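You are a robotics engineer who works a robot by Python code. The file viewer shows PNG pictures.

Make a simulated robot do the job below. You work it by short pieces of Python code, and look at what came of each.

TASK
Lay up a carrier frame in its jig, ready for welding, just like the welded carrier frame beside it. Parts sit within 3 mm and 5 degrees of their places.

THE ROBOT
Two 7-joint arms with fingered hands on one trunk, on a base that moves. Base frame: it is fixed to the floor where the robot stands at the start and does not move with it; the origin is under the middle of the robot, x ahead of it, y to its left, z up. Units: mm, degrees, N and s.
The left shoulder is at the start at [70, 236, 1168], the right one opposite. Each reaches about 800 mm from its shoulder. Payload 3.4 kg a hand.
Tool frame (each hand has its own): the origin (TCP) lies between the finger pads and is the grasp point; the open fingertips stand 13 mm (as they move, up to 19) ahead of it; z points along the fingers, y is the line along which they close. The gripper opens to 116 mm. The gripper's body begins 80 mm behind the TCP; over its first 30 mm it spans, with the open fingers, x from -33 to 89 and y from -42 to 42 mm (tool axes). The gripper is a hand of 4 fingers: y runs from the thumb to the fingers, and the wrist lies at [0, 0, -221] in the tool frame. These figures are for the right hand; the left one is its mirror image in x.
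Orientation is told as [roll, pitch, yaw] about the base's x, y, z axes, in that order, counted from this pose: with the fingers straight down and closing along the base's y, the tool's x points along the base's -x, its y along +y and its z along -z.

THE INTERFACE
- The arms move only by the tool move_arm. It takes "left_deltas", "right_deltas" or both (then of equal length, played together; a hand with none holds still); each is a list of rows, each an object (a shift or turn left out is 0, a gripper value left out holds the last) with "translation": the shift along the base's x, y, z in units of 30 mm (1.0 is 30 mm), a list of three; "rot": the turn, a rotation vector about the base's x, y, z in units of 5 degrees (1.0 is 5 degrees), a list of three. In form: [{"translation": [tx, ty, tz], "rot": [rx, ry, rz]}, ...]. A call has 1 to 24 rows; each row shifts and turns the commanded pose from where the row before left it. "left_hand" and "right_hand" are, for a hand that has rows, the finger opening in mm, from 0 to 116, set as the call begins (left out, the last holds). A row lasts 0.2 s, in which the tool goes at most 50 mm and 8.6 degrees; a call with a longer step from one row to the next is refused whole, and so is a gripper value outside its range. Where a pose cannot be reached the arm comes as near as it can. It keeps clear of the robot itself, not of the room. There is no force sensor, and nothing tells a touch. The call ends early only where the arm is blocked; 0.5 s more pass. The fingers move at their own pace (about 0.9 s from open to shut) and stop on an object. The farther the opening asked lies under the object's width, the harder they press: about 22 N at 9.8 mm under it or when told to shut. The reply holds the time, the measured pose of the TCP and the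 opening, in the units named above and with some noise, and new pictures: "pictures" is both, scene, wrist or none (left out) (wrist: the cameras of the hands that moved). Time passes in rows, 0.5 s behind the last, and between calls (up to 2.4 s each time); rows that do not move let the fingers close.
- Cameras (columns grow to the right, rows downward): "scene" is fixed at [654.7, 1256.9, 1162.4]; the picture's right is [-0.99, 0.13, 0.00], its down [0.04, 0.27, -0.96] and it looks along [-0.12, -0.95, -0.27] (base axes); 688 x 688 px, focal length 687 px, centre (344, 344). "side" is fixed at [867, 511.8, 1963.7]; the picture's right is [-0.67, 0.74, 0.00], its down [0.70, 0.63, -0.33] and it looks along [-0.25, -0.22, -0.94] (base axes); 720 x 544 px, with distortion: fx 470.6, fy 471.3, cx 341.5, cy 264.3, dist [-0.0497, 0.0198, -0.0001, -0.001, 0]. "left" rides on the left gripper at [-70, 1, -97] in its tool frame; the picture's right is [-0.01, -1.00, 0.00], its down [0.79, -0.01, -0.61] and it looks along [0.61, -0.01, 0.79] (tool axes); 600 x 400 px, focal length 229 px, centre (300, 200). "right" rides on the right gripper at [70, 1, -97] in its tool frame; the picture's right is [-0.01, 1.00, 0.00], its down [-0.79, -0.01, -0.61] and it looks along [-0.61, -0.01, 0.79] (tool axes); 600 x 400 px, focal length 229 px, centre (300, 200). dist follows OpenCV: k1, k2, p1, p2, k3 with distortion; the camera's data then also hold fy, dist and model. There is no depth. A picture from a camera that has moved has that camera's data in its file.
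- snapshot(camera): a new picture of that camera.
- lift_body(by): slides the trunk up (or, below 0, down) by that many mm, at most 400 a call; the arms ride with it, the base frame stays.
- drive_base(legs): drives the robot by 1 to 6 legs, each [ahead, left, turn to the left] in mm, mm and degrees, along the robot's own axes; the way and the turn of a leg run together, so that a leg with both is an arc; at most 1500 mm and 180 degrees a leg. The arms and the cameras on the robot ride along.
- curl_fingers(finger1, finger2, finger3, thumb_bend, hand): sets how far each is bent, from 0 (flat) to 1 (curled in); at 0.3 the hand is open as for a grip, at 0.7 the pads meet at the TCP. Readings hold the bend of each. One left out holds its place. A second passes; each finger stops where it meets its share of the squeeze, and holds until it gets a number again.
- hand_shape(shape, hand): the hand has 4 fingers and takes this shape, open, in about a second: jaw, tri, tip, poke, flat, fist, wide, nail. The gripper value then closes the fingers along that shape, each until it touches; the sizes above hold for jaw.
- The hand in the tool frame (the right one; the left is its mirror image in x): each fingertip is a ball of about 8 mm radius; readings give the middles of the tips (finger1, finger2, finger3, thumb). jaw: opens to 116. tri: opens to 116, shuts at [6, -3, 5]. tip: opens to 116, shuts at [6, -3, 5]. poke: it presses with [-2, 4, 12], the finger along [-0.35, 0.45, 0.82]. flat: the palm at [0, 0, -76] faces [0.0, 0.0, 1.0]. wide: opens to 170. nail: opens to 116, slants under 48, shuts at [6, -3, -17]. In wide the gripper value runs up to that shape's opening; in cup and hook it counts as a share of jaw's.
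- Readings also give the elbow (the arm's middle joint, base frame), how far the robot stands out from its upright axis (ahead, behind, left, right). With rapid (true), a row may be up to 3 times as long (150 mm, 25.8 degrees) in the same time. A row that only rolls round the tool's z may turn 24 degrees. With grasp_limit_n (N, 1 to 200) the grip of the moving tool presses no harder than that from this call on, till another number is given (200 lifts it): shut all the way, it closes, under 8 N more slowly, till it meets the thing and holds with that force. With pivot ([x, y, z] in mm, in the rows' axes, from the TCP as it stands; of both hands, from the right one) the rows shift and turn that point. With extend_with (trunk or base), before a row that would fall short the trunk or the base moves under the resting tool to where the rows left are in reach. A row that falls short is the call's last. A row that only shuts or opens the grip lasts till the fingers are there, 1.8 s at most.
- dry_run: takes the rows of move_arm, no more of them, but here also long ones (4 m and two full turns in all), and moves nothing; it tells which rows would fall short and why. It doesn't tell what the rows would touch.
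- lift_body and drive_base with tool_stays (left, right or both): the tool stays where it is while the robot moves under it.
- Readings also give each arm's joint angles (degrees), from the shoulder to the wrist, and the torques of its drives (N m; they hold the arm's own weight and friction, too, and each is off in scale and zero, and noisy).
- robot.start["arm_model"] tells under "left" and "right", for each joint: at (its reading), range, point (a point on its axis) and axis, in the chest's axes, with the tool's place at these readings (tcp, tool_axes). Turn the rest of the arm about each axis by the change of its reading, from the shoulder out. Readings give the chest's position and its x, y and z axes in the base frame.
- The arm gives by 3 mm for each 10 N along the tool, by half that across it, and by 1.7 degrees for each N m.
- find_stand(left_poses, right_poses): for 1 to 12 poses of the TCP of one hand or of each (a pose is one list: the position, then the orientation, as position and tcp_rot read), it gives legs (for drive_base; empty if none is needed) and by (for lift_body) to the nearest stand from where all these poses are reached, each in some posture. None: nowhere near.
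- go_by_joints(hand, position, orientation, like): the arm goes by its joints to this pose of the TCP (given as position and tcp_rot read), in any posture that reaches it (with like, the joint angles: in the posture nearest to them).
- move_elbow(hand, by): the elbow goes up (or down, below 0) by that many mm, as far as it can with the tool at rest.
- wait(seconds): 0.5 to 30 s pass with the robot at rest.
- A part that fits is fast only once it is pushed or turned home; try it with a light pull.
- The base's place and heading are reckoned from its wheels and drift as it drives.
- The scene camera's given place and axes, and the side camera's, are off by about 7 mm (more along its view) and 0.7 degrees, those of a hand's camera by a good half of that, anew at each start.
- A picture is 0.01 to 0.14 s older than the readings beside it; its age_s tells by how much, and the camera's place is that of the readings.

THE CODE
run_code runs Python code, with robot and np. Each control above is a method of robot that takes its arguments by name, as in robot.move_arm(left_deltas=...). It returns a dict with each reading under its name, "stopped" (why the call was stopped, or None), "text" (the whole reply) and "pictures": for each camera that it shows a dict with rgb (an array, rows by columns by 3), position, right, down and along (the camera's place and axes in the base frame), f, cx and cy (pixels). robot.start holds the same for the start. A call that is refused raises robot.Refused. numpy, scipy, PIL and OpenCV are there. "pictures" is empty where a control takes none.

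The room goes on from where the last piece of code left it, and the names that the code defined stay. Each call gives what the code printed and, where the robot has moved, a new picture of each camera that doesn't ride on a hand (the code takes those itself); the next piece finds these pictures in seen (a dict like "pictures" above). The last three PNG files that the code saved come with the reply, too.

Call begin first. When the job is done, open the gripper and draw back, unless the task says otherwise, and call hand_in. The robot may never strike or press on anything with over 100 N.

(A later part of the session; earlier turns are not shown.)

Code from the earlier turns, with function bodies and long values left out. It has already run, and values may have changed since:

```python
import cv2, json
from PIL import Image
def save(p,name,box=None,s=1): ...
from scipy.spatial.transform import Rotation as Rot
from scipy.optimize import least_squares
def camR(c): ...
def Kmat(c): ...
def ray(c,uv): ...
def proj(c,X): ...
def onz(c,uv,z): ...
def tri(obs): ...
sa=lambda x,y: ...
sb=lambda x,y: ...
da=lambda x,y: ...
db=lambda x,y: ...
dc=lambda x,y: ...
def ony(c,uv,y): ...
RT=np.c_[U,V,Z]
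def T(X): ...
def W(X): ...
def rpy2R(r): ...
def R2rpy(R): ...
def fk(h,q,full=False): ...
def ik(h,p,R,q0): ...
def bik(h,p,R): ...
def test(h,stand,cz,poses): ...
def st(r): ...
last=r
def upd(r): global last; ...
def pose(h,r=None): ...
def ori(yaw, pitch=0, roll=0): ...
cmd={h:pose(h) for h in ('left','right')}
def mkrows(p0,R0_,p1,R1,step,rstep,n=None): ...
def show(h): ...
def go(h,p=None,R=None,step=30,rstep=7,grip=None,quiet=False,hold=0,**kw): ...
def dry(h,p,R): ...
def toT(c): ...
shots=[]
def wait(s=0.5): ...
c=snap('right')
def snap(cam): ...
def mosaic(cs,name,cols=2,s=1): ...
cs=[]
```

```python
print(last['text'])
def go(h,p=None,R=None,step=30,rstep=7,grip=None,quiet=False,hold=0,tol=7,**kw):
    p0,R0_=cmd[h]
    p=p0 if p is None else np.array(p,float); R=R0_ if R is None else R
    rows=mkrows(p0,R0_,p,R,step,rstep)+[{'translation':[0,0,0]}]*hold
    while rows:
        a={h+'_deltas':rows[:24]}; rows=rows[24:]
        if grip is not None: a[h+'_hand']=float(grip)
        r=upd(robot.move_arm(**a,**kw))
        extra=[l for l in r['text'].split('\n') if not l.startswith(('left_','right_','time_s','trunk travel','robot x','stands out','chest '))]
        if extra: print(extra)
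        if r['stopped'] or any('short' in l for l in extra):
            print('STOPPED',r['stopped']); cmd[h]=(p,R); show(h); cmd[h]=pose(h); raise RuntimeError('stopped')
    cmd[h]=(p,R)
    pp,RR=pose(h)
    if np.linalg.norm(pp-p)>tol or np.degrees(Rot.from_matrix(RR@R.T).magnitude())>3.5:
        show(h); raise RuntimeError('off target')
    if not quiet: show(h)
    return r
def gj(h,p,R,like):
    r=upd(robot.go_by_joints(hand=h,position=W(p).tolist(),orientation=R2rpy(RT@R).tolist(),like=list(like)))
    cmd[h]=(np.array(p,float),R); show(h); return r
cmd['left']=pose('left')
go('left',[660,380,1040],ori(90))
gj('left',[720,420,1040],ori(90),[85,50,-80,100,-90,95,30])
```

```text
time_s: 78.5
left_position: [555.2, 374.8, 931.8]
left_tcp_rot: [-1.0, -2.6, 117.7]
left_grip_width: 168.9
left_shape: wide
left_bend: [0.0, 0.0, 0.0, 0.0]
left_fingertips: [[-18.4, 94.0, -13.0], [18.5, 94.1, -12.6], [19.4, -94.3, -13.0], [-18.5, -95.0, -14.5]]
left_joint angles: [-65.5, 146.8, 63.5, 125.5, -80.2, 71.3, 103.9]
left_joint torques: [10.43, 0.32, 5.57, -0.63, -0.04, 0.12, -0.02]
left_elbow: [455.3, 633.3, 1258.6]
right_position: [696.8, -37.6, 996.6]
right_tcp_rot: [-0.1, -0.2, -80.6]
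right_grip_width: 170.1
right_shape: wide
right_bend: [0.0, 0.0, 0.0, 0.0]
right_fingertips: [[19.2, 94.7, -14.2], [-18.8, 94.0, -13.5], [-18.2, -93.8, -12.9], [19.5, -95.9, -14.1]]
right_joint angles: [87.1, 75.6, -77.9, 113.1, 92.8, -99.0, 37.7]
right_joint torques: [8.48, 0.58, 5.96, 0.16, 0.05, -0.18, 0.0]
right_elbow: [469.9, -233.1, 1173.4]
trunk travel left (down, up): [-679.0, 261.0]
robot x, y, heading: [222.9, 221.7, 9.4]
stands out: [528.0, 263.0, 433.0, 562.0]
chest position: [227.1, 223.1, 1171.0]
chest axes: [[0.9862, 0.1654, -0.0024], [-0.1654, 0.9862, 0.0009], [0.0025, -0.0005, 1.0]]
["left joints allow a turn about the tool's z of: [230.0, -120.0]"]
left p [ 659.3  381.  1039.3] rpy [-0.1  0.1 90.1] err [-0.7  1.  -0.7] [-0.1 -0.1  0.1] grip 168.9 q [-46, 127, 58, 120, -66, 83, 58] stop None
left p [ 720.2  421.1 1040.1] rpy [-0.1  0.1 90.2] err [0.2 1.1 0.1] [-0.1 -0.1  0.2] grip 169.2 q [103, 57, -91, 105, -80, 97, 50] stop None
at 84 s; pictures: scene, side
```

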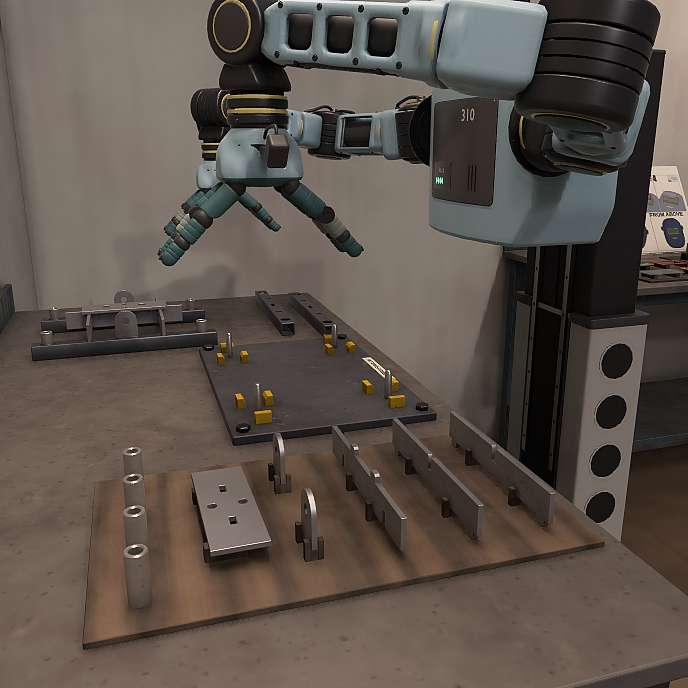

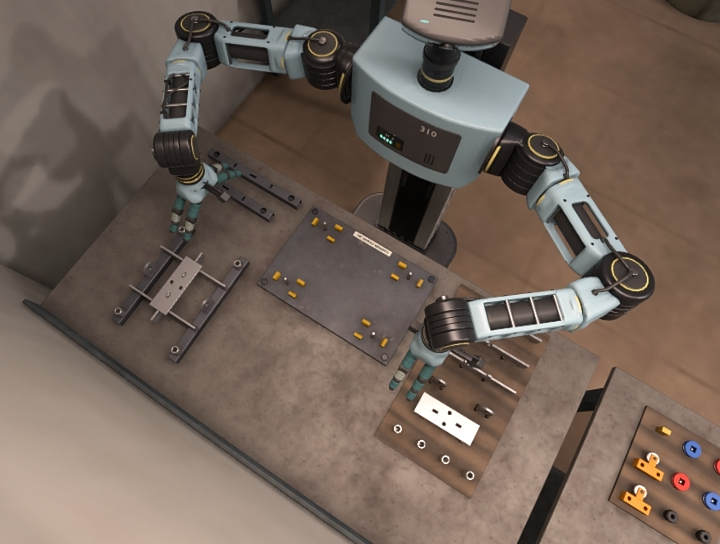

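```python
cs=[]
for p,R in [([632,300,940],ori(90,10)),([690,250,940],ori(45)),([720,190,950],ori(0,10)),([680,200,950],ori(30,-10,10)),([620,150,950],ori(135,10,0)),([580,190,950],ori(150,10,0)),([620,150,950],ori(90,-10,-10))]:
    go('left',p,R); wait(); cs.append(snap('left'))
mosaic(cs,'a.png',cols=3,s=0.8);print([c['id'] for c in cs], last['chest position'])
cs=[]
go('left',[680,400,980],ori(90))
for p,R in [([590,630,940],ori(90,10)),([720,620,940],ori(90,10)),([800,600,940],ori(90,10)),([790,550,950],ori(0,0)),([690,550,940],ori(0,0)),([620,550,940],ori(0,0))]:
    go('left',p,R); wait(); cs.append(snap('left'))
mosaic(cs[:3],'b.png',cols=2,s=1.3);mosaic(cs[3:],'c.png',cols=2,s=1.3);print([c['id'] for c in cs], last['chest position'])
```

```text
["left joints allow a turn about the tool's z of: [240.0, -100.0]"]
left p [631.5 300.6 941.4] rpy [ 0.3  9.8 89.8] err [-0.5  0.6  1.4] [ 0.2  0.3 -0.3] grip 169.2 q [91, 53, -94, 127, -88, 78, 73] stop None
["left joints allow a turn about the tool's z of: [200.0, -140.0]"]
left p [691.6 248.5 940.7] rpy [ 0.1  0.  45. ] err [ 1.6 -1.5  0.7] [ 0.1  0.1 -0. ] grip 169.3 q [94, 31, -95, 105, -88, 86, 30] stop None
["left joints allow a turn about the tool's z of: [140.0, -200.0]"]
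left p [721.  189.  948.5] rpy [ 0.1 10.2  0. ] err [ 1.  -1.  -1.5] [ 0.1  0.2 -0. ] grip 169.3 q [91, 13, -91, 78, -80, 93, -25] stop None
["left joints allow a turn about the tool's z of: [200.0, -160.0]"]
left p [682.2 199.1 951.3] rpy [-10.1 -10.   30.1] err [ 2.2 -0.9  1.3] [-0.1 -0.   0.1] grip 169.3 q [97, 27, -97, 115, -100, 79, 29] stop None
["left joints allow a turn about the tool's z of: [310.0, -30.0]"]
left p [618.8 151.1 951.5] rpy [  0.    9.9 135.1] err [-1.2  1.1  1.5] [0.1 0.1 0.1] grip 169.8 q [89, 20, -89, 116, -99, 85, 142] stop None
["left joints allow a turn about the tool's z of: [330.0, -10.0]"]
left p [581.4 191.  950. ] rpy [  0.1  10.1 149.9] err [1.4 1.  0. ] [-0.1 -0.  -0.1] grip 169.8 q [89, 26, -90, 130, -101, 88, 164] stop None
["left joints allow a turn about the tool's z of: [260.0, -110.0]"]
left p [620.6 150.4 950.1] rpy [10.1 -9.9 90.2] err [0.6 0.4 0.1] [-0.1  0.1  0.2] grip 169.9 q [88, 5, -90, 91, -82, 100, 88] stop None
[24, 25, 26, 27, 28, 29, 30] [227.1, 223.1, 1175.6]
["left joints allow a turn about the tool's z of: [230.0, -110.0]"]
left p [679.  399.4 979.7] rpy [ 0.1  0.  90.2] err [-1.  -0.6 -0.3] [-0.   0.1  0.2] grip 169.9 q [89, 60, -83, 118, -88, 96, 58] stop None
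["left joints allow a turn about the tool's z of: [180.0, -160.0]"]
left p [588.8 630.8 940.8] rpy [ 0.5  9.9 89.9] err [-1.2  0.8  0.8] [ 0.1  0.5 -0.2] grip 169.9 q [81, 106, -84, 115, -79, 85, 9] stop None
["left joints allow a turn about the tool's z of: [180.0, -160.0]"]
left p [719.7 620.6 940.2] rpy [ 0.6 10.  89.9] err [-0.3  0.6  0.2] [ 0.   0.6 -0.2] grip 169.9 q [80, 78, -80, 88, -82, 88, 10] stop None
["left joints allow a turn about the tool's z of: [170.0, -160.0]"]
left p [799.3 601.5 940.3] rpy [ 0.6 10.  89.9] err [-0.7  1.5  0.3] [ 0.   0.6 -0.2] grip 169.5 q [85, 60, -84, 65, -83, 90, 5] stop None
["left joints allow a turn about the tool's z of: [100.0, -240.0]"]
left p [789.1 550.5 950.5] rpy [ 0.2 -0.1  0.3] err [-0.9  0.5  0.5] [ 0.2 -0.1  0.3] grip 169.5 q [87, 59, -85, 82, -92, 91, -67] stop None
["left joints allow a turn about the tool's z of: [110.0, -230.0]"]
left p [688.4 550.2 940.2] rpy [0.1 0.2 0.2] err [-1.6  0.2  0.2] [0.1 0.2 0.2] grip 169.5 q [83, 79, -84, 109, -92, 90, -59] stop None
["left joints allow a turn about the tool's z of: [110.0, -220.0]"]
left p [620.9 549.3 939.3] rpy [0.1 0.1 0.2] err [ 0.9 -0.7 -0.7] [0.1 0.1 0.2] grip 169.5 q [82, 92, -84, 125, -91, 88, -56] stop None
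[31, 32, 33, 34, 35, 36] [226.8, 224.1, 1171.1]
at 123 s; pictures: scene, side, a.png, b.png, c.png
```

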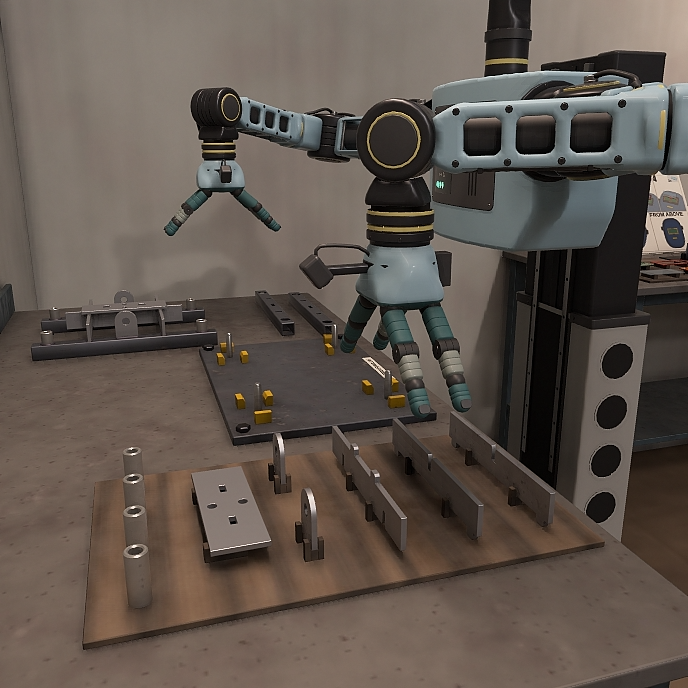

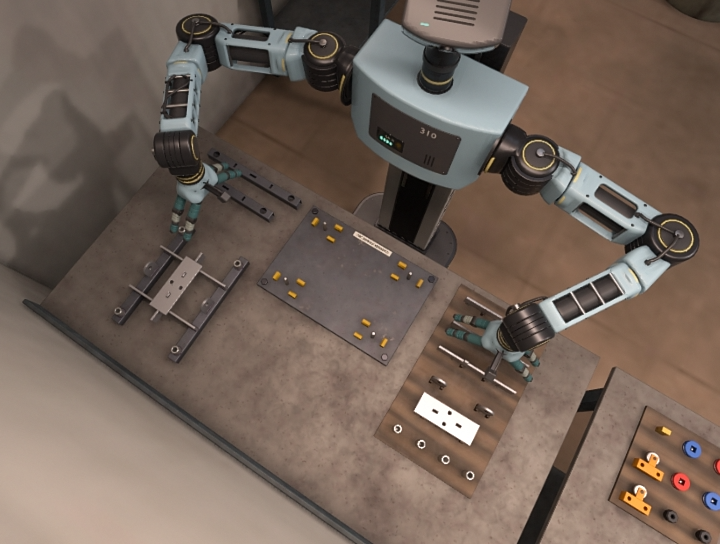

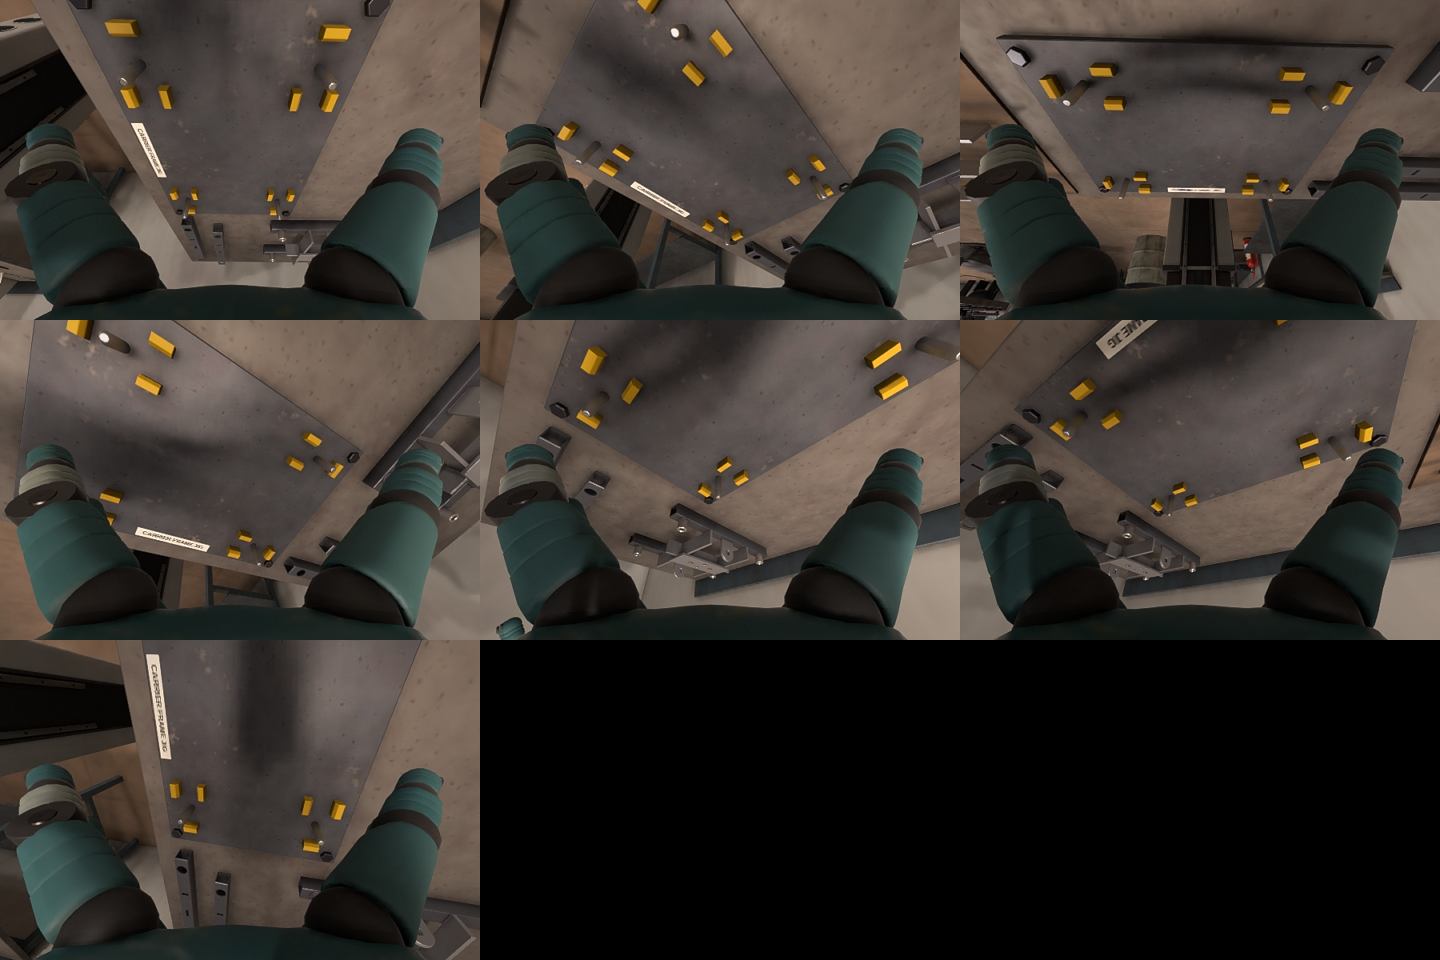

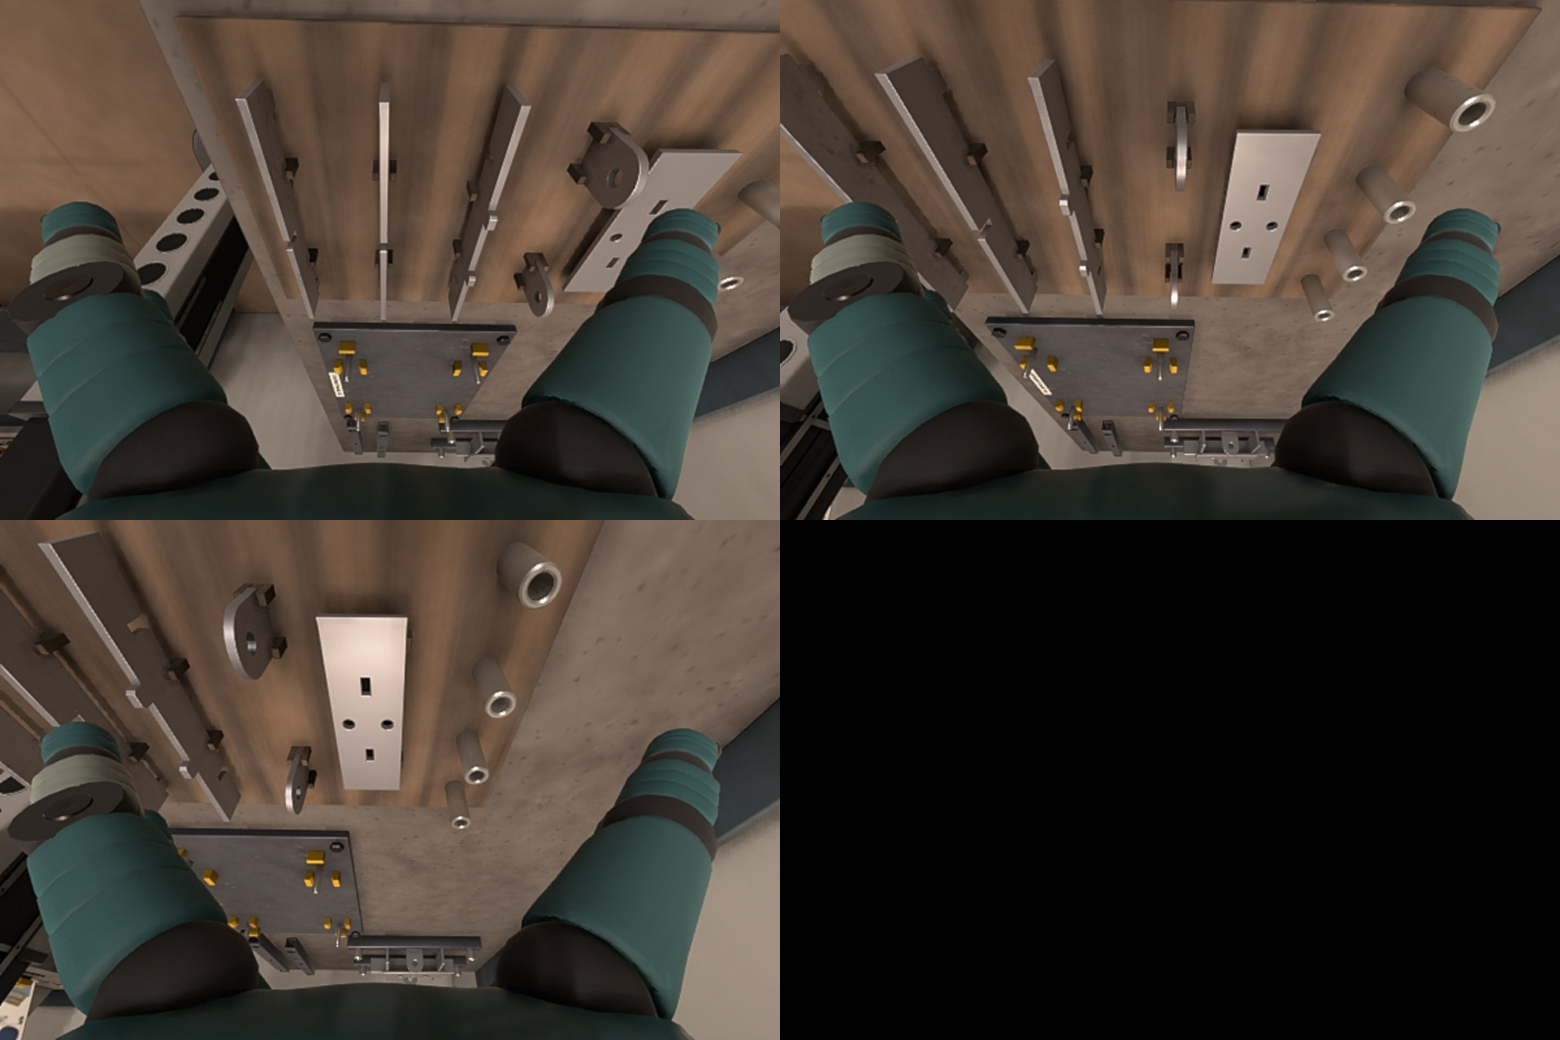

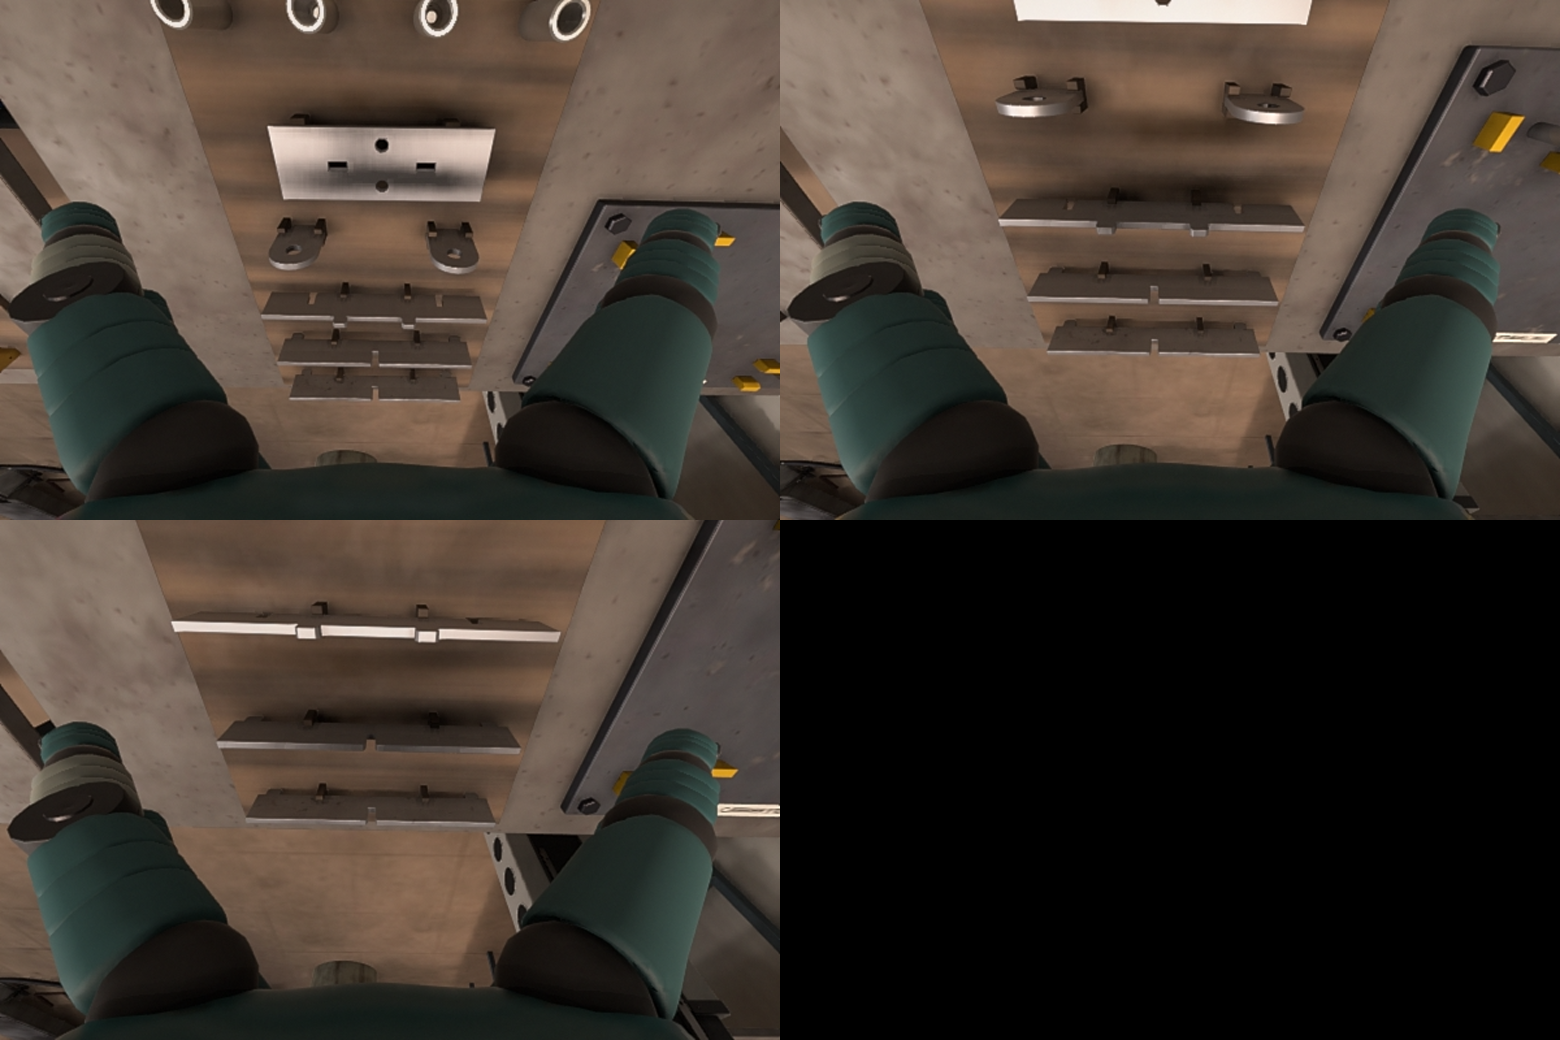

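```python
def crop(c,box,s,grid=10,lines=None,gam=1.0):
    im=np.asarray(c['rgb'])[box[1]:box[3],box[0]:box[2]]
    if gam!=1: im=(255*(im/255.)**gam).astype(np.uint8)
    im=cv2.resize(im,None,fx=s,fy=s,interpolation=cv2.INTER_CUBIC).copy()
    # pixel-centre convention: pixel i covers [i,i+1) in the camera's (cx,cy) coordinates
    if grid:
        for x in range((box[0]//grid+1)*grid,box[2],grid):
            cv2.line(im,(int((x-box[0])*s),0),(int((x-box[0])*s),6),(0,255,255),1); cv2.putText(im,str(x),(int((x-box[0])*s)-10,18),0,0.35,(0,255,255),1)
        for y in range((box[1]//grid+1)*grid,box[3],grid):
            cv2.line(im,(0,int((y-box[1])*s)),(6,int((y-box[1])*s)),(0,255,255),1); cv2.putText(im,str(y),(8,int((y-box[1])*s)+4),0,0.35,(0,255,255),1)
    if lines:
        for L in lines:
            col=(0,255,0)
            if isinstance(L,tuple): L,col=L
            q=(proj(c,L)-box[:2])*s-0.5
            cv2.polylines(im,[np.round(q*16).astype(np.int32)],False,col,1,cv2.LINE_AA,4)
    return im
save(crop(shots[5],(430,20,600,160),7),'a.png')
save(crop(shots[9],(110,0,260,160),7),'b.png')
save(crop(shots[13],(110,10,240,150),7),'c.png')
```

```text
at 123 s; pictures: a.png, b.png, c.png
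```

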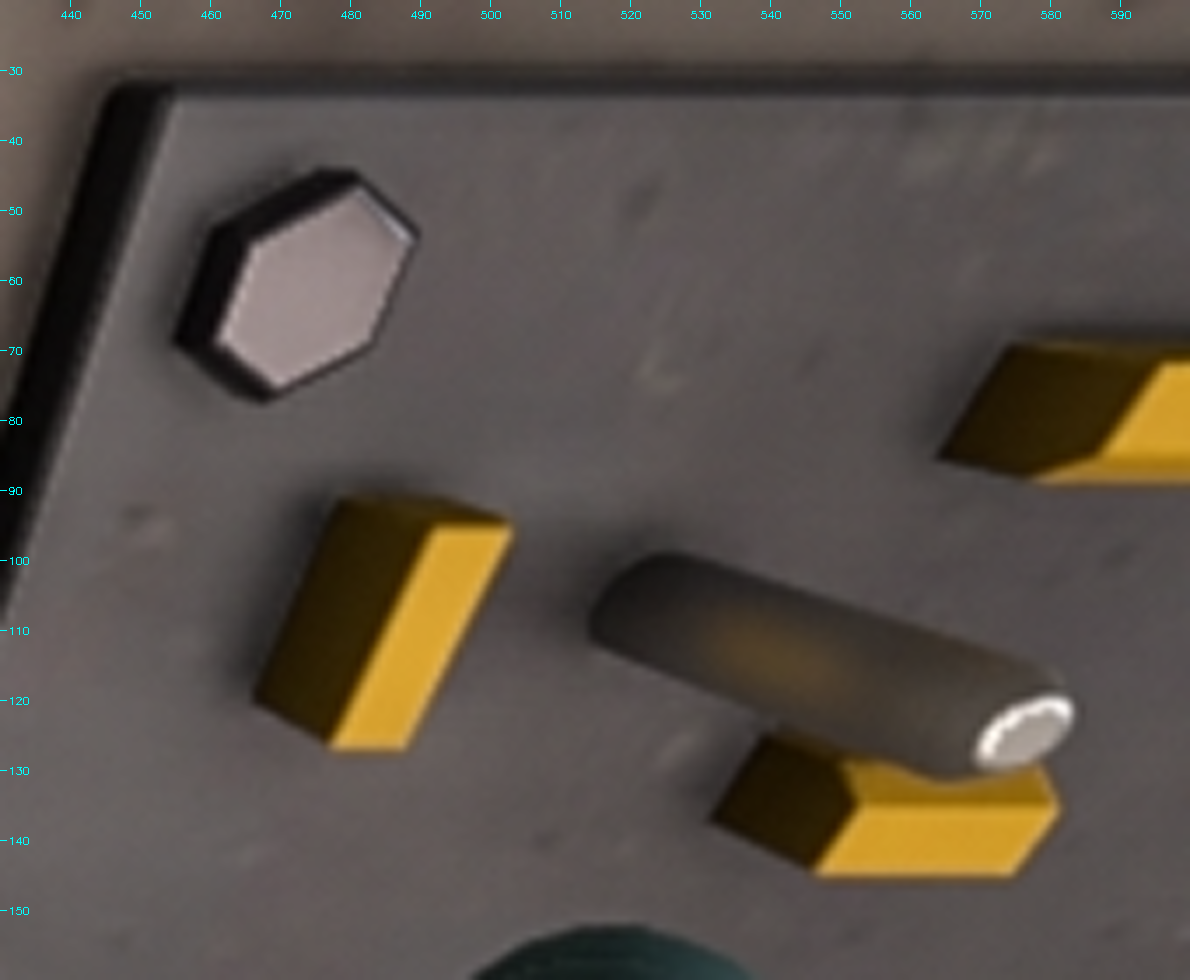

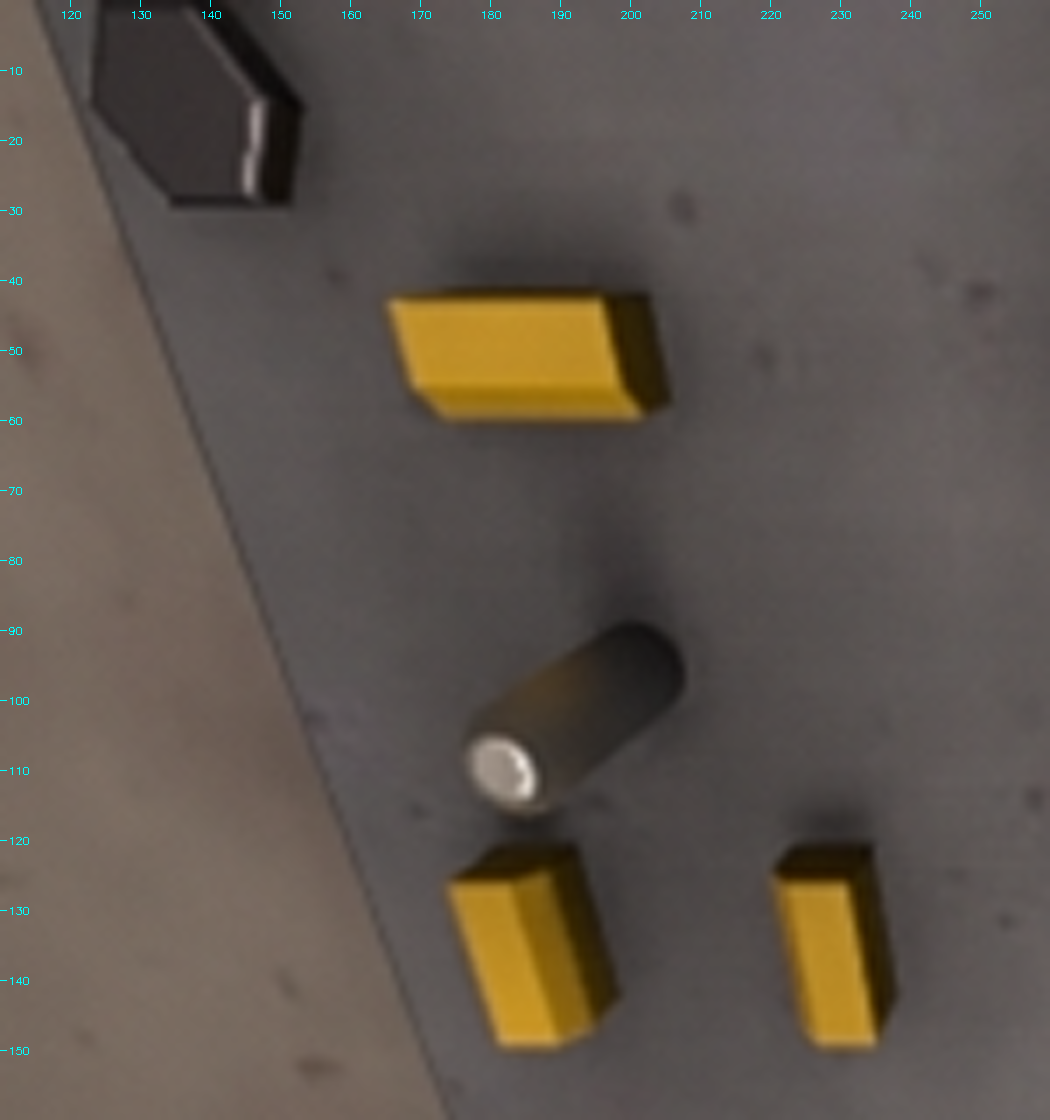

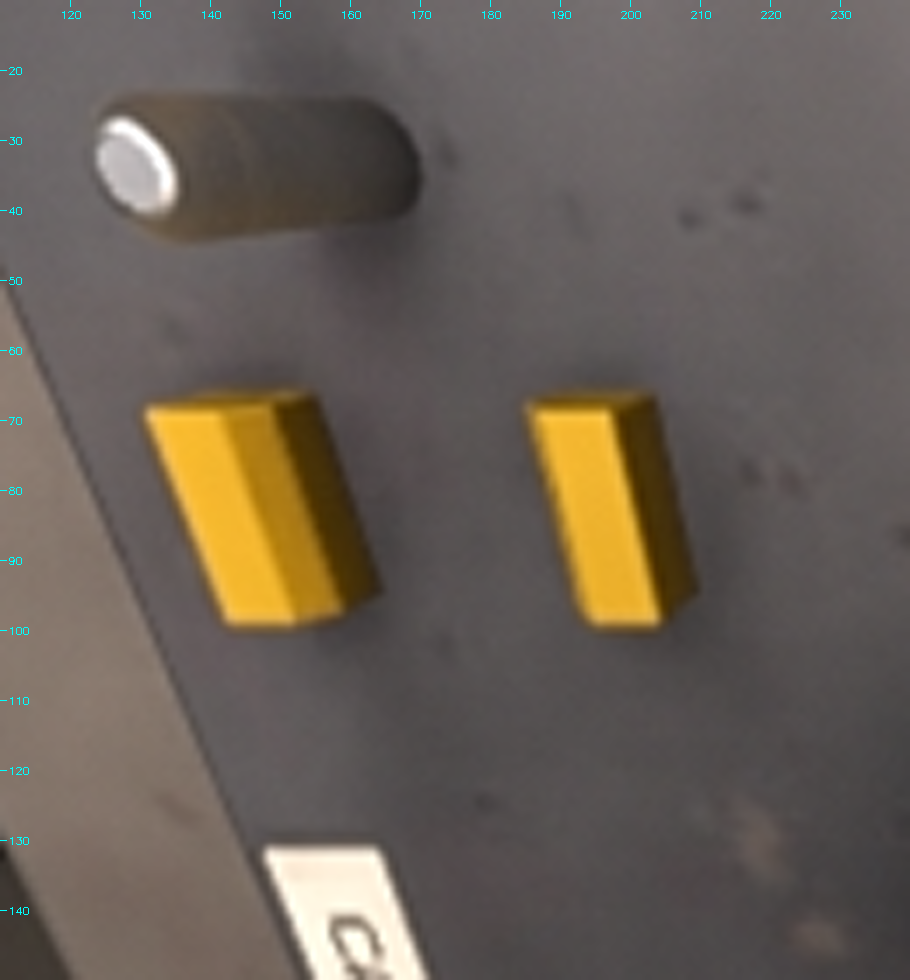

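```python
import pickle
from scipy import ndimage as ndi
# nominal camera-in-tool
def cam_in_tool(c):
    p,R=c['tcp']; return R.T@(c['position']-p), camR(c)@R
NOM={}
for h in ('left','right'):
    a=[cam_in_tool(c) for c in shots if c['cam']==h]
    NOM[h]=(np.median([x[0] for x in a],0), Rot.from_matrix(np.array([x[1] for x in a])).mean().as_matrix())
    print(h,NOM[h][0],np.std([x[0] for x in a],0)); print(np.round(NOM[h][1],4).tolist())
def yblobs(c):
    im=c['rgb'].astype(float); R,G,B=im[...,0],im[...,1],im[...,2]
    m=(R>140)&(G>95)&(B<0.42*R)&(G>0.66*R)
    l,n=ndi.label(m); out=[]
    for i in range(1,n+1):
        ys,xs=np.nonzero(l==i)
        if len(xs)>12 and xs.min()>1 and ys.min()>1 and xs.max()<im.shape[1]-2: out.append((xs.mean()+.5,ys.mean()+.5,len(xs)))
    return np.array(out)
for i in (6,13,26):
    b=yblobs(shots[i]); print(i,[onz(shots[i],x[:2],848).round(0)[:2].tolist() for x in b])
print(tri([(shots[9],(182,110)),(shots[5],(576,125))]))
```

```text
left [-70.1   0.2 -96.6] [1.  0.9 1. ]
[[-0.0092, -1.0, -0.0003], [0.795, -0.0071, -0.6066], [0.6066, -0.0058, 0.795]]
right [ 69.4   0.9 -97.5] [0.5 0.9 0.8]
[[-0.0088, 1.0, 0.0003], [-0.7951, -0.0068, -0.6065], [-0.6065, -0.0056, 0.7951]]
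6 [[517.0, 97.0], [519.0, 281.0], [532.0, 38.0], [537.0, 339.0], [554.0, 281.0], [688.0, 280.0], [688.0, 95.0], [706.0, 36.0], [707.0, 339.0], [723.0, 280.0], [724.0, 95.0]]
13 [[521.0, 287.0], [556.0, 286.0], [690.0, 285.0], [726.0, 285.0], [519.0, 101.0], [555.0, 100.0], [689.0, 100.0], [725.0, 99.0], [538.0, 43.0], [703.0, 43.0]]
26 [[733.0, 285.0], [731.0, 94.0], [715.0, 348.0], [711.0, 35.0], [694.0, 286.0], [693.0, 95.0], [557.0, 288.0], [556.0, 97.0], [538.0, 350.0], [536.0, 37.0], [521.0, 287.0], [520.0, 97.0]]
(array([584.1,  18.4, 951.7]), [321.5, 194.5])
at 123 s; pictures: none, as the robot has not moved
```

```python
def rv(v): return Rot.from_rotvec(np.radians(v)).as_matrix()
def mkcam(c,pos,Rc):
    d=dict(c); d['position']=np.array(pos); d['right'],d['down'],d['along']=Rc; return d
def cam_from_tool(c,p,R,he):
    t,Rc=NOM[c['cam']]
    return mkcam(c,p+R@(t+he[:3]),(rv(he[3:])@Rc)@R.T)
def tool_meas(c):
    # mean of the two independent readings (TCP and camera data)
    t,Rc=NOM[c['cam']]; p,R=c['tcp']
    R2=(Rc.T@camR(c)).T; p2=c['position']-R2@t
    return (p+p2)/2, Rot.from_matrix(np.array([R,R2])).mean().as_matrix()
JI=list(range(6,16))+list(range(16,31))
def jigpts(g):
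    cu,cv_,z,yaw,a,b,vs,ve=g
    L=[]
    for su in(-1,1):
        for sv in(-1,1):
            L+=[[su*(a+b),sv*vs,0],[su*(a-b),sv*vs,0],[su*a,sv*ve,0]]
    return np.array(L)@rv([0,0,yaw]).T+[cu,cv_,z]
g0=np.array([623,190,848,0,85,18,94,153.])
obs=[]
for i in JI:
    c=shots[i]; b=yblobs(c); q=proj(c,jigpts(g0))
    for x in b:
        d=np.linalg.norm(q-x[:2],axis=1); j=d.argmin()
        if d[j]<14 and np.sort(d)[1]>1.4*d[j]: obs.append((i,j,x[:2]))
print(len(obs))
TM={i:tool_meas(shots[i]) for i in JI}
def res(x):
    X=jigpts(x[:8]); he={'left':x[8:14],'right':x[14:20]}
    Q={i:proj(cam_from_tool(shots[i],*TM[i],he[shots[i]['cam']]),X) for i in JI}
    return np.concatenate([Q[i][j]-uv for i,j,uv in obs]+[x[8:20]*0.05])
s=least_squares(res,np.r_[g0,np.zeros(12)],loss='soft_l1'); print(s.x, np.median(np.abs(s.fun)))
x_init=s.x
```

```text
234
[623.3 189.1 844.3  -0.6  87.3  18.6  95.2 156.    1.6  -1.9   3.4   0.   -0.2   0.    0.2   0.5  -2.3  -0.1  -0.1  -0.3] 0.4412400486056356
at 123 s; pictures: none, as the robot has not moved
```

```python
def seg(a,b,n,inside=None,m=0.15,pol=0):
    a=np.array(a,float);b=np.array(b,float); t=np.linspace(m,1-m,n)[:,None] if n>1 else np.array([[.5]])
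    P=a+(b-a)*t; Tn=np.repeat(((b-a)/np.linalg.norm(b-a))[None],n,0)
    I=np.repeat(np.array(inside if inside is not None else [0,0,0],float)[None],n,0)
    return np.c_[P,Tn,I,np.full(n,pol)]
def rect(c,hu,hv,nu,nv,pol=0,m=0.15,skip=()):
    c=np.array(c,float);o=[]
    if '-u' not in skip:o.append(seg(c+[-hu,-hv,0],c+[-hu,hv,0],nv,[1,0,0],m,pol))
    if '+u' not in skip:o.append(seg(c+[hu,-hv,0],c+[hu,hv,0],nv,[-1,0,0],m,pol))
    if '-v' not in skip:o.append(seg(c+[-hu,-hv,0],c+[hu,-hv,0],nu,[0,1,0],m,pol))
    if '+v' not in skip:o.append(seg(c+[-hu,hv,0],c+[hu,hv,0],nu,[0,-1,0],m,pol))
    return np.vstack(o)
def circ(c,r,n,pol=0,e1=(1,0,0),e2=(0,1,0),a0=0,a1=360):
    a=np.radians(np.linspace(a0,a1,n,endpoint=False))[:,None];e1=np.array(e1,float);e2=np.array(e2,float)
    d=np.cos(a)*e1+np.sin(a)*e2
    return np.c_[np.array(c)+r*d,-np.sin(a)*e1+np.cos(a)*e2,-d,np.full(n,pol)]
def xf(E,R,t):
    E=E.copy(); E[:,0:3]=E[:,0:3]@R.T+t; E[:,3:6]=E[:,3:6]@R.T; E[:,6:9]=E[:,6:9]@R.T; return E
def samp(im,q): return ndi.map_coordinates(im,[q[...,1]-.5,q[...,0]-.5],order=1,mode='nearest')
def gray(c,ch=None):
    k='_g%s'%ch
    if k not in c:
        im=c['rgb'].astype(np.float32); g=im.mean(2) if ch is None else im[...,ch]
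        c[k]=ndi.gaussian_filter(g,0.6)
    return c[k]
def findedges(c,E,w,ch=None,thr=4,mask=None):
    # pol +1: inside brighter, -1: inside darker, 0: either
    q=proj(c,E[:,:3]); t=proj(c,E[:,:3]+0.3*E[:,3:6])-q; t/=np.linalg.norm(t,axis=1)[:,None]+1e-9
    n=np.c_[-t[:,1],t[:,0]]; ins=proj(c,E[:,:3]+0.3*E[:,6:9])-q
    sg=np.where((n*ins).sum(1)<0,-1,1); n*=sg[:,None]
    s=np.arange(-w-1,w+1.01,0.25); g=gray(c,ch)
    pr=sum(samp(g,q[:,None]+n[:,None]*s[None,:,None]+t[:,None]*k) for k in(-.7,0,.7))/3
    d=pr[:,4:]-pr[:,:-4]; sc=s[2:-2]
    d=ndi.gaussian_filter1d(d,1.2,axis=1)
    pol=E[:,9][:,None]; d=np.where(pol==0,np.abs(d),d*pol)
    j=d.argmax(1); ar=np.arange(len(E)); jj=np.clip(j,1,len(sc)-2)
    a,b,cc=d[ar,jj-1],d[ar,jj],d[ar,jj+1]; off=sc[jj]+0.25*np.clip(0.5*(a-cc)/(a-2*b+cc-1e-9),-1,1)
    H,Wd=g.shape; dep=(E[:,:3]-c['position'])@camR(c)[2]
    ok=(j>0)&(j<len(sc)-1)&(b>thr)&(q[:,0]>w+2)&(q[:,0]<Wd-w-2)&(q[:,1]>w+2)&(q[:,1]<H-w-2)&(dep>10)
    if mask is not None: ok&=samp(mask.astype(np.float32),q)<0.01
    return ok,q+n*off[:,None],n,b
def polymask(pts):
    m=np.zeros((400,600),np.uint8);cv2.fillPoly(m,[np.array(pts,np.int32)],1);return ndi.binary_dilation(m,iterations=3)
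WM={'right':polymask([(48,165),(75,154),(108,165),(135,225),(200,285),(220,320),(380,320),(385,290),(470,212),(488,165),(520,150),(548,160),(558,230),(500,345),(600,400),(0,400),(90,345),(50,245)]),
    'left':polymask([(30,165),(60,153),(95,165),(135,235),(160,305),(205,350),(378,350),(385,315),(410,298),(485,215),(500,170),(525,158),(556,168),(550,260),(520,385),(600,400),(0,400),(65,380),(20,290),(3,240)])}
def jigmodel(g):
    # g: a, inner half gap of tops, top width, vs, half len, ve(top centre), half len of end stop, label cu, hu, hv, label z, label cv
    a,b,hw,vs,hl,ve,hle,lu,lhu,lhv,lz,lv=g; o=[]
    for su in(-1,1):
        for sv in(-1,1):
            for k in(-1,1): o.append(rect([su*a+k*b,sv*vs,0],hw,hl,1,4,1,skip=('-u' if k>0 else '+u',)))
            o.append(rect([su*a,sv*ve,0],hle,hw,4,1,1,skip=('-v' if sv>0 else '+v',)))
    o.append(rect([lu,lv,lz],lhu,lhv,3,12,1))
    return np.vstack(o)
HE={'left':x_init[8:14],'right':x_init[14:20]}
c=cam_from_tool(shots[6],*TM[6],HE['right'])
for uv in [(239,14),(388,14),(242,38),(385,38)]: print(onz(c,uv,830))
gj0=np.array([87.3,19,3,95.2,10,156.5,10,-116,8,45,-14,0])
def overlay(c,E,box=(0,0,600,400),s=2,found=None,gam=1):
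    im=crop(c,box,s,grid=0,gam=gam); q=(proj(c,E[:,:3])-box[:2])*s-.5
    for x in q:
        if np.all(np.abs(x)<1e4): cv2.circle(im,tuple(np.round(x*16).astype(int).tolist()),16,(0,255,0),-1,cv2.LINE_AA,4)
    if found is not None:
        for x in (found-box[:2])*s-.5: cv2.circle(im,tuple(np.round(x*16).astype(int).tolist()),16,(255,0,0),-1,cv2.LINE_AA,4)
    return im
E=xf(jigmodel(gj0),rv([0,0,x_init[3]]),x_init[:3])
save(overlay(c,E),'a.png')
```

```text
[496.4 135.4 830. ]
[497.6 245.9 830. ]
[510.9 135.2 830. ]
[512.2 246.7 830. ]
at 123 s; pictures: a.png
```

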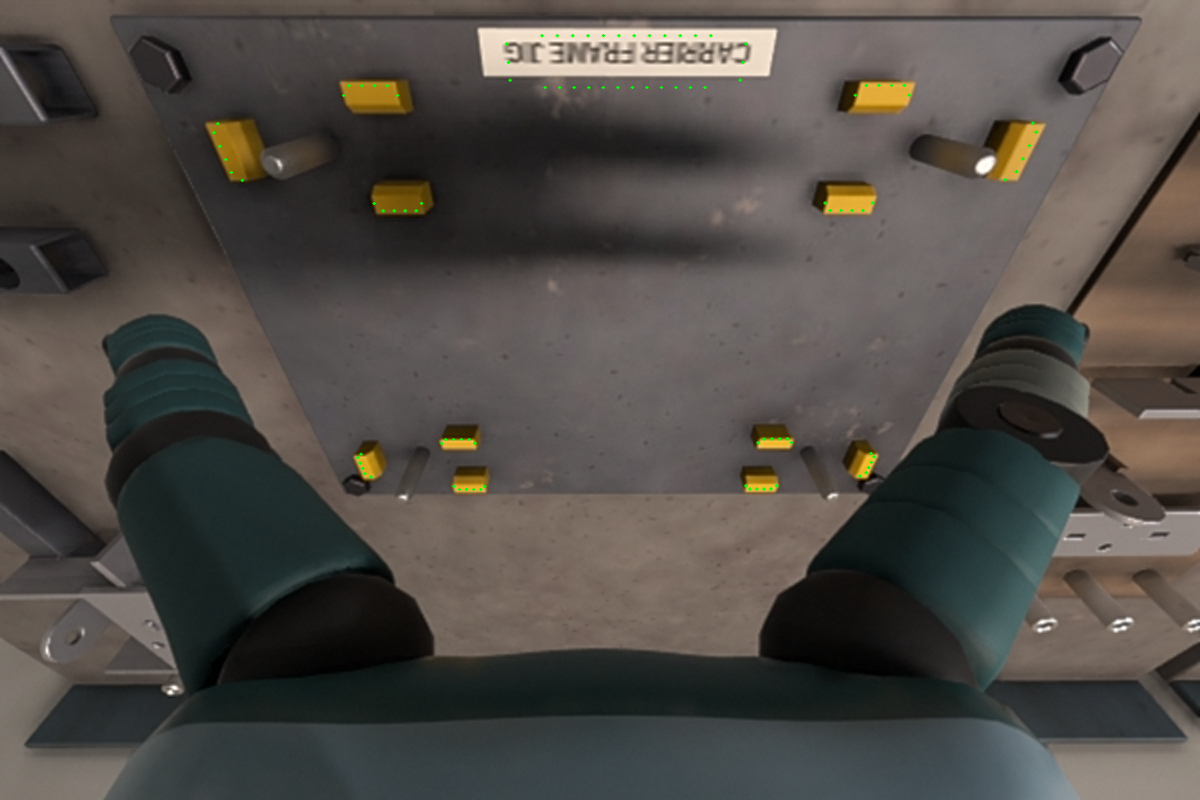

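```python
from scipy.sparse import lil_matrix
def pert(c,x):
    return mkcam(c,c['position']+x[:3],camR(c)@rv(x[3:]).T)
JR,Jt=rv([0,0,x_init[3]]),x_init[:3].copy()
gj0=np.array([87.5,19.3,3.3,95.2,10,157,10,-119,7.3,55.5,-14,0])
C0={i:cam_from_tool(shots[i],*TM[i],HE[shots[i]['cam']]) for i in JI}
x=np.r_[gj0,np.zeros(6*len(JI))]
for w in (3,2,1.5,1.2):
    E=xf(jigmodel(x[:12]),JR,Jt); F={}
    for k,i in enumerate(JI):
        c=pert(C0[i],x[12+6*k:18+6*k]); gray(C0[i],0); c['_g0']=C0[i]['_g0']
        F[i]=findedges(c,E,w,0,12,WM[c['cam']])
    N=[F[i][0].sum() for i in JI]
    sp=lil_matrix((sum(N)+1,len(x)),dtype=int);o=0
    for k,n in enumerate(N): sp[o:o+n,:12]=1; sp[o:o+n,12+6*k:18+6*k]=1;o+=n
    sp[-1,0]=1
    def res(x):
        E=xf(jigmodel(x[:12]),JR,Jt);o=[]
        for k,i in enumerate(JI):
            ok,f,n,b=F[i]; o.append(((proj(pert(C0[i],x[12+6*k:18+6*k]),E[ok,:3])-f[ok])*n[ok]).sum(1))
        return np.concatenate(o+[[100*(x[0]-87.5)]])
    s=least_squares(res,x,jac_sparsity=sp,loss='cauchy',f_scale=0.3,x_scale='jac',max_nfev=30);x=s.x
    print(w,sum(N),np.median(np.abs(s.fun)),np.round(x[:12],2).tolist())
GJ=x[:12]; CF={i:pert(C0[i],x[12+6*k:18+6*k]) for k,i in enumerate(JI)}
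for k,i in enumerate(JI): print(i,N[k],np.round(x[12+6*k:18+6*k],2).tolist())
```

```text
3 2000 0.11371996678022775 [87.5, 19.6, 3.58, 95.12, 10.18, 157.28, 10.16, -119.08, 7.24, 55.39, -13.63, 0.04]
2 1994 0.10007604486044078 [87.5, 19.6, 3.57, 95.09, 10.18, 157.26, 10.17, -119.06, 7.24, 55.37, -13.68, -0.04]
1.5 1995 0.09656904513543013 [87.5, 19.6, 3.57, 95.07, 10.17, 157.24, 10.17, -119.06, 7.25, 55.36, -13.7, -0.07]
1.2 1996 0.09455875821265985 [87.5, 19.61, 3.57, 95.06, 10.16, 157.22, 10.17, -119.06, 7.25, 55.37, -13.72, -0.09]
6 101 [-0.0, -0.67, -0.91, 0.08, 0.05, 0.07]
7 37 [-0.1, -0.38, -0.64, -0.06, 0.05, 0.15]
8 75 [0.4, -0.53, -1.62, -0.02, 0.01, 0.05]
9 98 [-0.09, -0.15, -0.98, -0.12, 0.02, 0.09]
10 85 [-0.18, 0.28, -1.45, -0.01, -0.05, 0.18]
11 36 [0.47, -0.2, -1.65, -0.01, 0.08, 0.11]
12 72 [0.64, -0.15, -1.15, 0.01, -0.02, 0.07]
13 87 [-0.13, -0.22, -1.27, -0.04, 0.05, 0.14]
14 63 [0.02, 0.15, -1.22, 0.06, -0.02, -0.04]
15 87 [-0.4, 0.3, -0.44, 0.1, -0.07, 0.07]
16 98 [0.37, 0.14, -0.31, 0.2, -0.0, 0.04]
17 87 [0.18, 0.12, -0.33, 0.12, -0.02, -0.01]
18 93 [-0.32, 0.67, -0.01, 0.12, -0.1, 0.0]
19 93 [-0.5, 0.01, 0.74, 0.1, -0.09, -0.03]
20 89 [-0.21, -0.05, 0.09, 0.12, 0.02, 0.04]
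21 84 [0.23, 0.09, 0.05, 0.14, 0.07, 0.1]
22 58 [-0.21, 1.05, 0.3, 0.08, 0.11, 0.01]
23 94 [-0.34, -0.49, -0.44, 0.12, 0.09, 0.07]
24 98 [0.25, -0.06, -0.37, 0.19, -0.05, 0.05]
25 94 [-0.27, -0.55, -0.21, 0.16, -0.15, -0.04]
26 102 [0.31, 0.48, -0.31, -0.02, -0.14, -0.04]
27 85 [-0.29, -0.07, -0.38, 0.04, -0.13, -0.01]
28 48 [0.09, -0.43, -1.12, 0.12, 0.15, -0.02]
29 66 [-0.09, -0.54, -0.17, 0.08, 0.13, 0.04]
30 66 [0.23, 0.73, -0.79, 0.1, -0.07, -0.03]
at 123 s; pictures: none, as the robot has not moved
```

```python
def fit_he(src,ids,off=False):
    def res(x,out=False):
        Rj=rv(x[3:6]); sc=1+x[6]/1000; o=[]
        for i in ids:
            h=shots[i]['cam']; he=x[7:13] if h=='left' else x[13:19]
            p,R=src(i)
            if off: 
                oo=x[19:25] if h=='left' else x[25:31]
                p=p+oo[:3]; R=rv(oo[3:])@R
            c=cam_from_tool(shots[i],p,R,he)
            pos=Rj@(CF[i]['position']-Jt)*sc+Jt+x[:3]; Rc=camR(CF[i])@Rj.T
            o.append(np.r_[pos-c['position'],np.degrees(Rot.from_matrix(Rc.T@camR(c)).as_rotvec())*5])
        return np.array(o) if out else np.concatenate(o+[x[19:]*0.01])
    s=least_squares(res,np.zeros(31)); return s.x,res(s.x,True)
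xm,rm=fit_he(lambda i:TM[i],JI); print(np.round(xm[:19],2).tolist()); print('meas std',np.round(rm.std(0),2).tolist())
ids=list(range(6,16))+list(range(24,31))
xc,rc=fit_he(lambda i:shots[i]['cmd'],ids,True); print(np.round(xc,2).tolist()); print('cmd std',np.round(rc.std(0),2).tolist())
for i,r_ in zip(ids,rc): print(i,np.round(r_,2).tolist())
```

```text
[-0.02, -0.03, 0.5, -0.01, 0.01, -0.0, -0.32, 1.67, -1.91, 3.2, -0.13, -0.2, 0.03, 0.19, 0.3, -1.64, -0.19, -0.18, -0.27]
meas std [0.29, 0.41, 0.41, 0.21, 0.16, 0.24]
[0.04, 0.71, 0.87, -0.16, 0.13, 0.45, 4.67, 0.82, -1.36, 2.31, -0.17, -0.27, 0.15, 0.93, -0.73, -2.09, -0.04, -0.1, -0.31, 1.01, 0.79, 0.4, -0.16, 0.24, 0.34, -1.01, -0.79, -0.4, -0.2, 0.18, 0.53]
cmd std [0.58, 0.56, 0.62, 0.55, 0.65, 0.68]
6 [0.4, 0.61, 0.52, -0.03, 0.86, 0.24]
7 [0.23, -0.44, -0.52, -0.25, 0.83, 1.13]
8 [-0.43, 0.16, -0.33, 0.69, 0.66, -1.23]
9 [0.32, 0.32, 0.14, 0.34, -1.5, 0.14]
10 [0.21, 0.02, 1.41, 0.17, -0.81, 0.89]
11 [-0.39, -0.19, -0.31, 1.17, 0.6, 0.38]
12 [-0.92, -0.4, -0.57, -0.12, -0.63, -0.43]
13 [0.05, 0.56, -0.93, -0.7, 0.34, 0.21]
14 [0.13, 0.13, 0.2, -0.52, 0.17, -0.5]
15 [0.41, -0.77, 0.4, -0.04, -0.15, -0.91]
24 [-1.09, 0.07, 1.0, 0.88, 0.47, -1.13]
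25 [-0.1, -1.35, 0.2, 0.06, 0.04, 0.69]
26 [1.02, -0.52, -0.89, 0.12, 0.27, -0.02]
27 [-0.63, 0.48, -0.27, -0.77, -0.8, 0.22]
28 [-0.06, 0.18, 0.4, 0.5, 0.24, 0.19]
29 [1.16, 0.09, -0.58, -0.24, -0.58, -0.6]
30 [-0.31, 1.06, 0.15, -0.8, 0.24, 0.66]
at 123 s; pictures: none, as the robot has not moved
```

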